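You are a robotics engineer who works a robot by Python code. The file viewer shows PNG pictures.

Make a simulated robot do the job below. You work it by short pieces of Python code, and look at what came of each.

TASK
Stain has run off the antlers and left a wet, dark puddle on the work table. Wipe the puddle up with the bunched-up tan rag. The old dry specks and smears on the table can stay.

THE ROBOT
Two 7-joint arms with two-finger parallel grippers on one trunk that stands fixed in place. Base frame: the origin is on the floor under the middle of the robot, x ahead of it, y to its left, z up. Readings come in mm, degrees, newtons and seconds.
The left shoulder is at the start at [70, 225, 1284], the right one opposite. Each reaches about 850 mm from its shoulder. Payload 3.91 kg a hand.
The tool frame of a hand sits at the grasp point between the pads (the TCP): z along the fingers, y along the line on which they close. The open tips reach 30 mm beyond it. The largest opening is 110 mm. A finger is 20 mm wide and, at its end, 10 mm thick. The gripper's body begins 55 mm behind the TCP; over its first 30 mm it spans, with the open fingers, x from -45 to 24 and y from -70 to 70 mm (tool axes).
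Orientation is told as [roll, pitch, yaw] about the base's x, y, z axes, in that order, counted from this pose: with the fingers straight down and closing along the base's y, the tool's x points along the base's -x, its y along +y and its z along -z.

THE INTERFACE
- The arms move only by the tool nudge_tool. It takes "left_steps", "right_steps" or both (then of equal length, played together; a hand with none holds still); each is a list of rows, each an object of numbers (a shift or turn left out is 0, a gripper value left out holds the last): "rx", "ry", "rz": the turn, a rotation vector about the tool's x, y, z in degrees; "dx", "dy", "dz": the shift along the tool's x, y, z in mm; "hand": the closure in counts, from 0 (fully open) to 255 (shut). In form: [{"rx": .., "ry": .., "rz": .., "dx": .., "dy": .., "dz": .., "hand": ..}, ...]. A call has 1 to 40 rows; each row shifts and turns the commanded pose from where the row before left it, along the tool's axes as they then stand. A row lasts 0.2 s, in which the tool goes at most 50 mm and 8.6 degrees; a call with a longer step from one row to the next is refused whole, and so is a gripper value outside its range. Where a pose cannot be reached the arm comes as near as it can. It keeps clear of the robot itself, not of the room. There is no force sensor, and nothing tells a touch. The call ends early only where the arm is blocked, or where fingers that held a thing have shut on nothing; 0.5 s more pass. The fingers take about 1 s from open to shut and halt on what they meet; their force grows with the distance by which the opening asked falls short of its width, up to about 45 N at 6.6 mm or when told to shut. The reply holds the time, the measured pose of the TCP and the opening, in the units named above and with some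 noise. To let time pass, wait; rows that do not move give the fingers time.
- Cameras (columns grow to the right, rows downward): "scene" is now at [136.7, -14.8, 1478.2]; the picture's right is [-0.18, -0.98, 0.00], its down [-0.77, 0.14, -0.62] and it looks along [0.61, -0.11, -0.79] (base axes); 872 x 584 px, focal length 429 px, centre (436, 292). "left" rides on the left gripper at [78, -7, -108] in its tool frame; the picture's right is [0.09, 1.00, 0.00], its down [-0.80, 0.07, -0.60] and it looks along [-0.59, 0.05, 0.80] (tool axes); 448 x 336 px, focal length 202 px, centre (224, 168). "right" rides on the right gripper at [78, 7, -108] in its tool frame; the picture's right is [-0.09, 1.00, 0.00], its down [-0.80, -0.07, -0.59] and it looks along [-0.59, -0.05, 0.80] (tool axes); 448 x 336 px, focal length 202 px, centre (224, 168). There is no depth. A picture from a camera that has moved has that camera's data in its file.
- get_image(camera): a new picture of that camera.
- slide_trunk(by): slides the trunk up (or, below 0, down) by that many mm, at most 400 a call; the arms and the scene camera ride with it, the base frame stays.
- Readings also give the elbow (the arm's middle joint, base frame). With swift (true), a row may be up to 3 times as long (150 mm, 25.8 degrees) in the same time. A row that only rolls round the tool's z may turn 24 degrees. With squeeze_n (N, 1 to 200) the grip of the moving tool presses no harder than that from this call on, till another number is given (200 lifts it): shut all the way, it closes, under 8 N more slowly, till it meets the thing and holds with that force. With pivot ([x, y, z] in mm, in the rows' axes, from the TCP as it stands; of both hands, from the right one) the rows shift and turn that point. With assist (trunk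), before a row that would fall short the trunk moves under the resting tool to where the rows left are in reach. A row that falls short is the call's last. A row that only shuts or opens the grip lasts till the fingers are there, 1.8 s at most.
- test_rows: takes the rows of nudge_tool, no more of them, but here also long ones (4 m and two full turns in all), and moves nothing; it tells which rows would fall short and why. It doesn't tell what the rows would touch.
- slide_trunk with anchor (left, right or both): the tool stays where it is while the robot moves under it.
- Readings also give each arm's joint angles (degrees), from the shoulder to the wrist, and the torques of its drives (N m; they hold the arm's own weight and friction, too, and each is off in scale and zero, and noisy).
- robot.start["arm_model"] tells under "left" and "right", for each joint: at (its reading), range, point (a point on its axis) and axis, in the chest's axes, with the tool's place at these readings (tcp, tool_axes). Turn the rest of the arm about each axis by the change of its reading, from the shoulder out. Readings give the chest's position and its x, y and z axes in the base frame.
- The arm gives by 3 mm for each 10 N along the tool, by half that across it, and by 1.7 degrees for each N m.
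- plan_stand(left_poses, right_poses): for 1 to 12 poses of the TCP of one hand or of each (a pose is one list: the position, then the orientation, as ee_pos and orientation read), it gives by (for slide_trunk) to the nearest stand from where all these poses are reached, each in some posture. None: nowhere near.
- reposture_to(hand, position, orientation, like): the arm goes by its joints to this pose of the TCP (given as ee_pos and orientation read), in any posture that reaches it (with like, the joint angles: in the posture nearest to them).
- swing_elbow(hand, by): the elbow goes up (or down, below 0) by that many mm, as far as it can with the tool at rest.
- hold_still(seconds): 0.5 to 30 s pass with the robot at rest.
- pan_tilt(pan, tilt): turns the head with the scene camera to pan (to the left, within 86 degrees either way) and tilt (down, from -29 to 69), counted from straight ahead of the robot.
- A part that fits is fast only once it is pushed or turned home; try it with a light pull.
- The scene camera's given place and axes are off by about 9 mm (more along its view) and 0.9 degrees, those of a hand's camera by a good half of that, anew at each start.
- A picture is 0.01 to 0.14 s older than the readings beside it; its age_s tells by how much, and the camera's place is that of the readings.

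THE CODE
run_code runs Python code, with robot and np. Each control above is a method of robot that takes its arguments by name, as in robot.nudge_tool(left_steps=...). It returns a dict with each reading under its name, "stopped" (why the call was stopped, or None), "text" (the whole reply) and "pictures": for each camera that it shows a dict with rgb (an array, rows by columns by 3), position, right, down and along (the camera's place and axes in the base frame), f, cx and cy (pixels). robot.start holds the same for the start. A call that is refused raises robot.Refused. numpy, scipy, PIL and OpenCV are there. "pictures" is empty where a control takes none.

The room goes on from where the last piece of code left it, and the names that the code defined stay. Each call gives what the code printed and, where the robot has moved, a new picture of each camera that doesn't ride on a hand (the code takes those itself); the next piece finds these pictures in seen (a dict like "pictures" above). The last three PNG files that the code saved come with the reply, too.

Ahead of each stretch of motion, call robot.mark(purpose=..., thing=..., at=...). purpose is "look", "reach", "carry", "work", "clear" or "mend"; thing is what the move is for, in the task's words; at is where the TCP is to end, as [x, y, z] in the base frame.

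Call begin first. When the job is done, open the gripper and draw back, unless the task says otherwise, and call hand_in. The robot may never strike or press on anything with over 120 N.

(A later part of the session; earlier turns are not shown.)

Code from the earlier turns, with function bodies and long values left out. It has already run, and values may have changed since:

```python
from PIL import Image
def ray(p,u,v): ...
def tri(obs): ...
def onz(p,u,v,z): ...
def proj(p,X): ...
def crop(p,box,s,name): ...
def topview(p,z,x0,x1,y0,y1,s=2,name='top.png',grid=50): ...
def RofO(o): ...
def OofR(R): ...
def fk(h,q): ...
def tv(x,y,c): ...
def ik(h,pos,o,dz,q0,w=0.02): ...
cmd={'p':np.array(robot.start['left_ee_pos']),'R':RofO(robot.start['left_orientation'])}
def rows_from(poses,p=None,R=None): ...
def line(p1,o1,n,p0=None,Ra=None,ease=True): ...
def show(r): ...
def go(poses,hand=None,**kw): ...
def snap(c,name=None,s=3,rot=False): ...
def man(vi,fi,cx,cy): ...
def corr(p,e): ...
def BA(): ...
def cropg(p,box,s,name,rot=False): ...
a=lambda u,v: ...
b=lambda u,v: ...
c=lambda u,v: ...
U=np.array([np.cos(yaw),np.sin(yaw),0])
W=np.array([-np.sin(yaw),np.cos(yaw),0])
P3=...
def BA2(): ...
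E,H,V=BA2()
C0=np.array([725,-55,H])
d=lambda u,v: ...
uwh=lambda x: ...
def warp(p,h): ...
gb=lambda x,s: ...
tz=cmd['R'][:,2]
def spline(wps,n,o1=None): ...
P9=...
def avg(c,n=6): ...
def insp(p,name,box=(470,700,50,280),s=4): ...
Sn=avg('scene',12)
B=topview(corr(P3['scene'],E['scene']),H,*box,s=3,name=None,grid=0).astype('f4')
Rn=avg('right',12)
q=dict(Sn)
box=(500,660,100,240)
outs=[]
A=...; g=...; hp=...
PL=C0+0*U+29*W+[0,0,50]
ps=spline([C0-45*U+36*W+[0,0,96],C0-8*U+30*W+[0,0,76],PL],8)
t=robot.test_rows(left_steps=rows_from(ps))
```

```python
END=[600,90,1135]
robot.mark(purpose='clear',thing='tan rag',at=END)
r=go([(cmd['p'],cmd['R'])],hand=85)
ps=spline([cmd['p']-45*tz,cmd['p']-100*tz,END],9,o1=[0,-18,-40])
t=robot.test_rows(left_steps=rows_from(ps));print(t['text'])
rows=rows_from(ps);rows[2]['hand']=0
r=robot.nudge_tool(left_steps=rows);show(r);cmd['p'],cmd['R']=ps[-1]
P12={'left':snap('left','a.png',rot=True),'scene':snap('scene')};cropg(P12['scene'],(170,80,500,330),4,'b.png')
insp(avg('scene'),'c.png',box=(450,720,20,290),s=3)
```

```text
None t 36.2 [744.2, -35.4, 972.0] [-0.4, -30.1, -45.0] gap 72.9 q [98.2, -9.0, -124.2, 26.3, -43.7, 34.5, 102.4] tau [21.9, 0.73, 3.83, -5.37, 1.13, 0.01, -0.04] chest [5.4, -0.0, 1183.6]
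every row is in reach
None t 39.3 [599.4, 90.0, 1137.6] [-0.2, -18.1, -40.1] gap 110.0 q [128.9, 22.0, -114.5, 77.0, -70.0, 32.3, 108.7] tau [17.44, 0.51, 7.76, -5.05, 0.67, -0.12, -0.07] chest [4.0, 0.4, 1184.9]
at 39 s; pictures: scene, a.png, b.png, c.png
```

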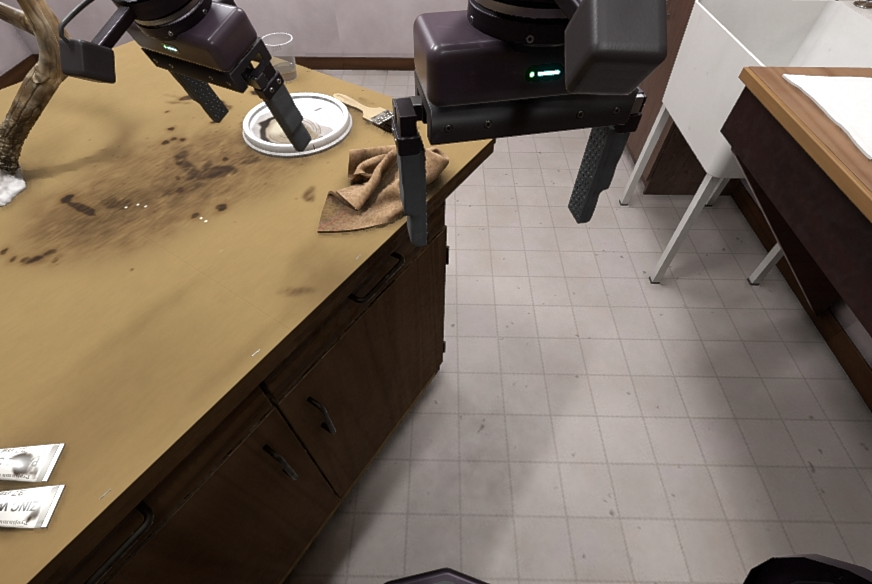

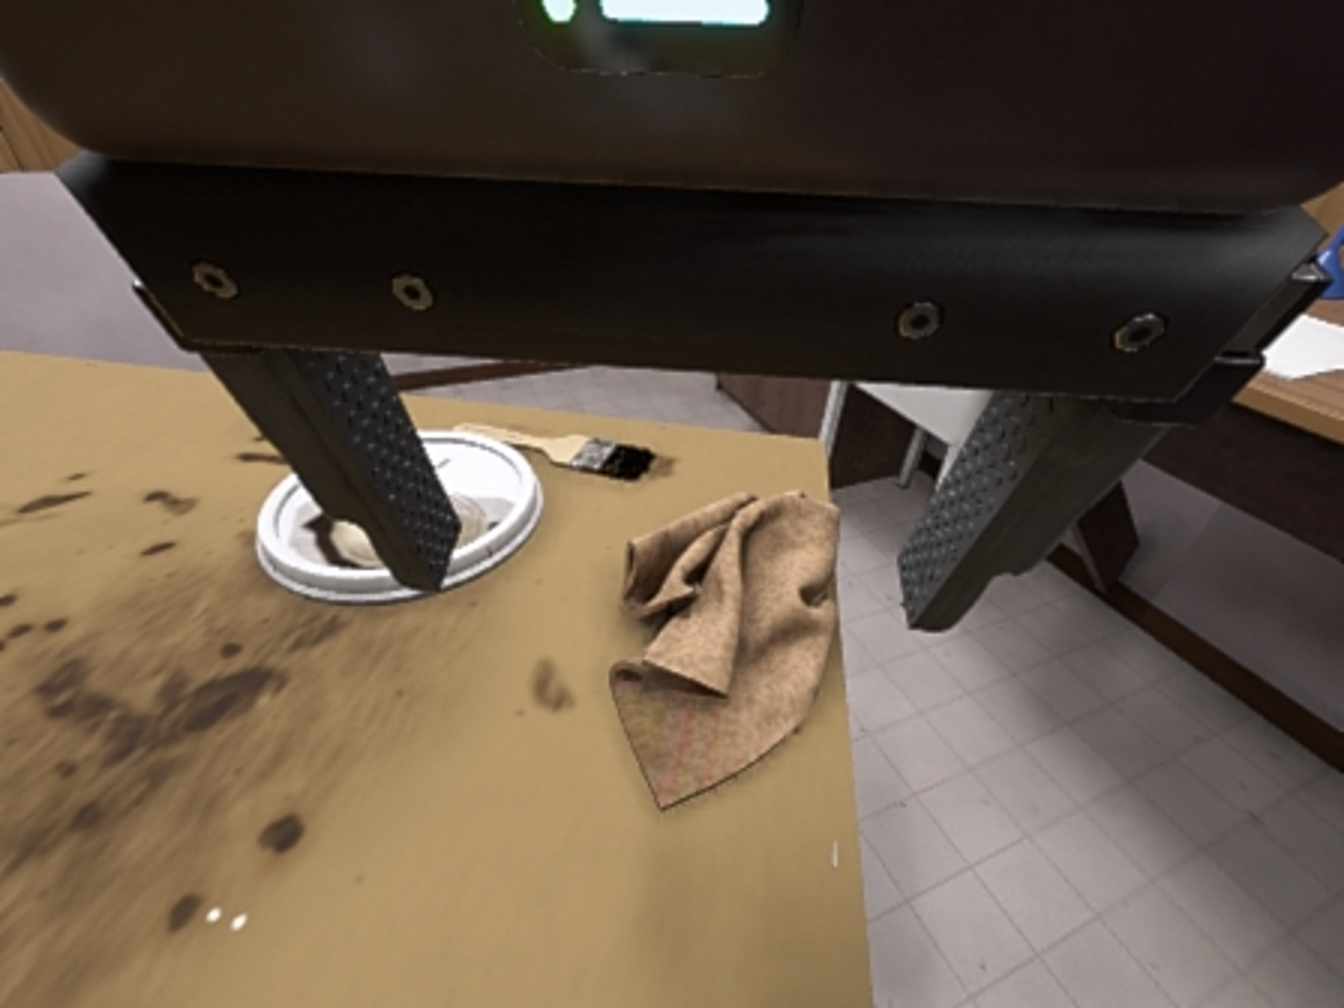

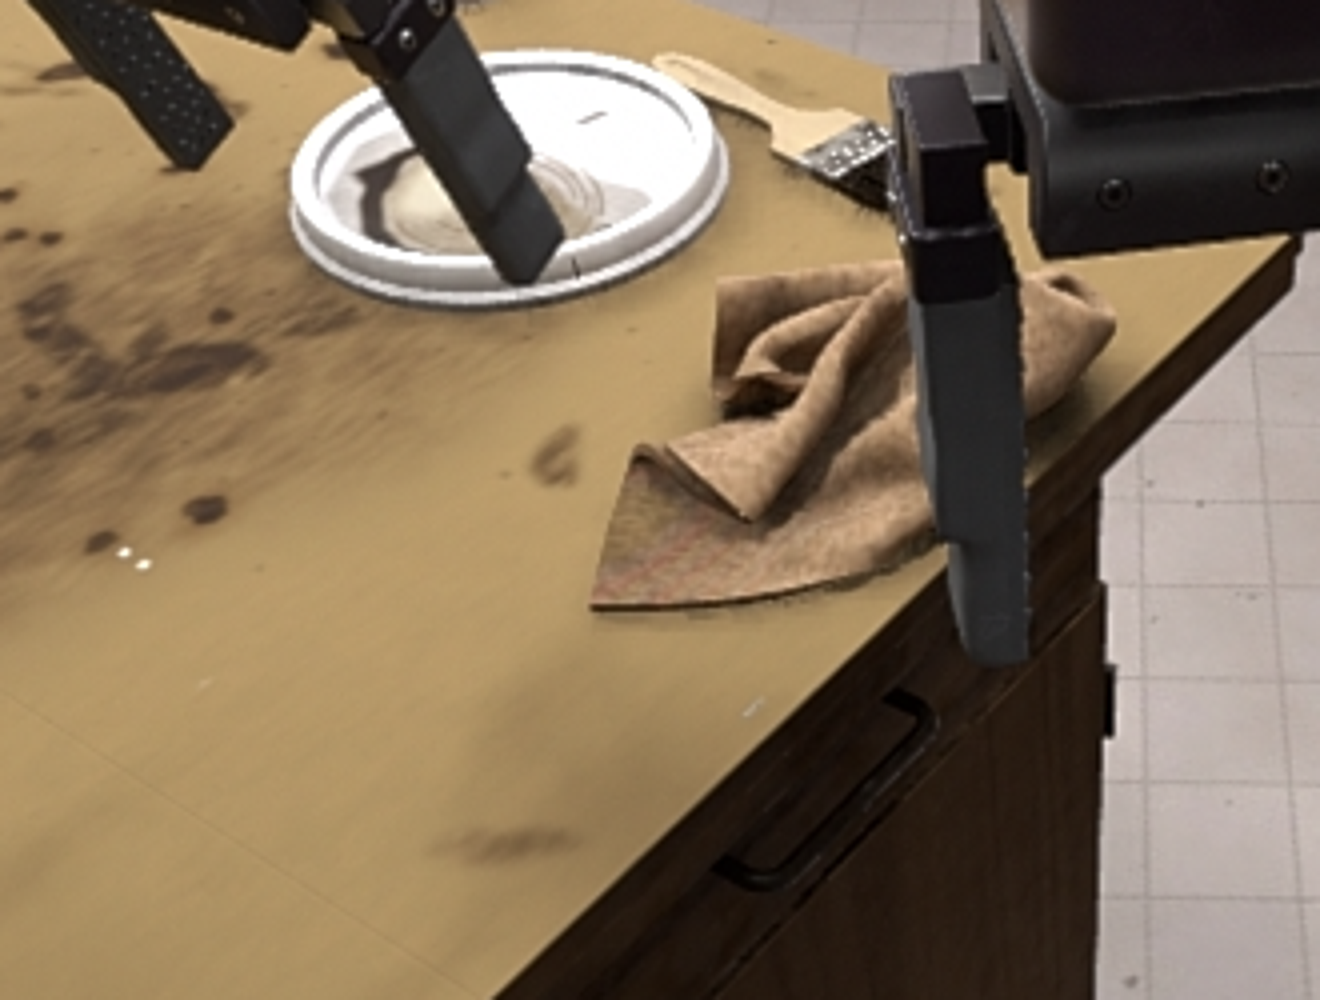

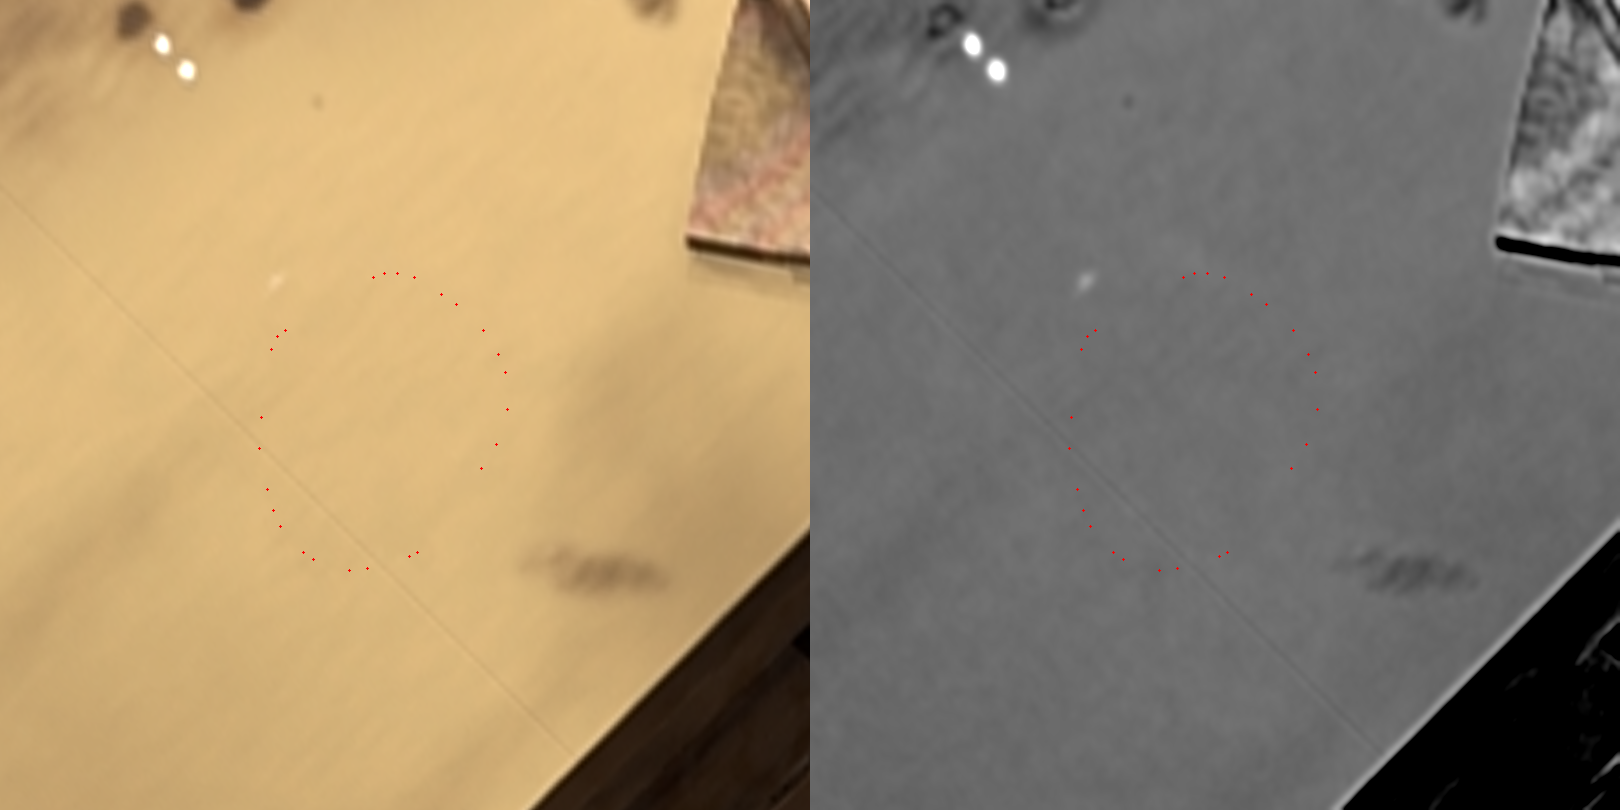

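Request:
hand_in()

```text
Handed in.
```

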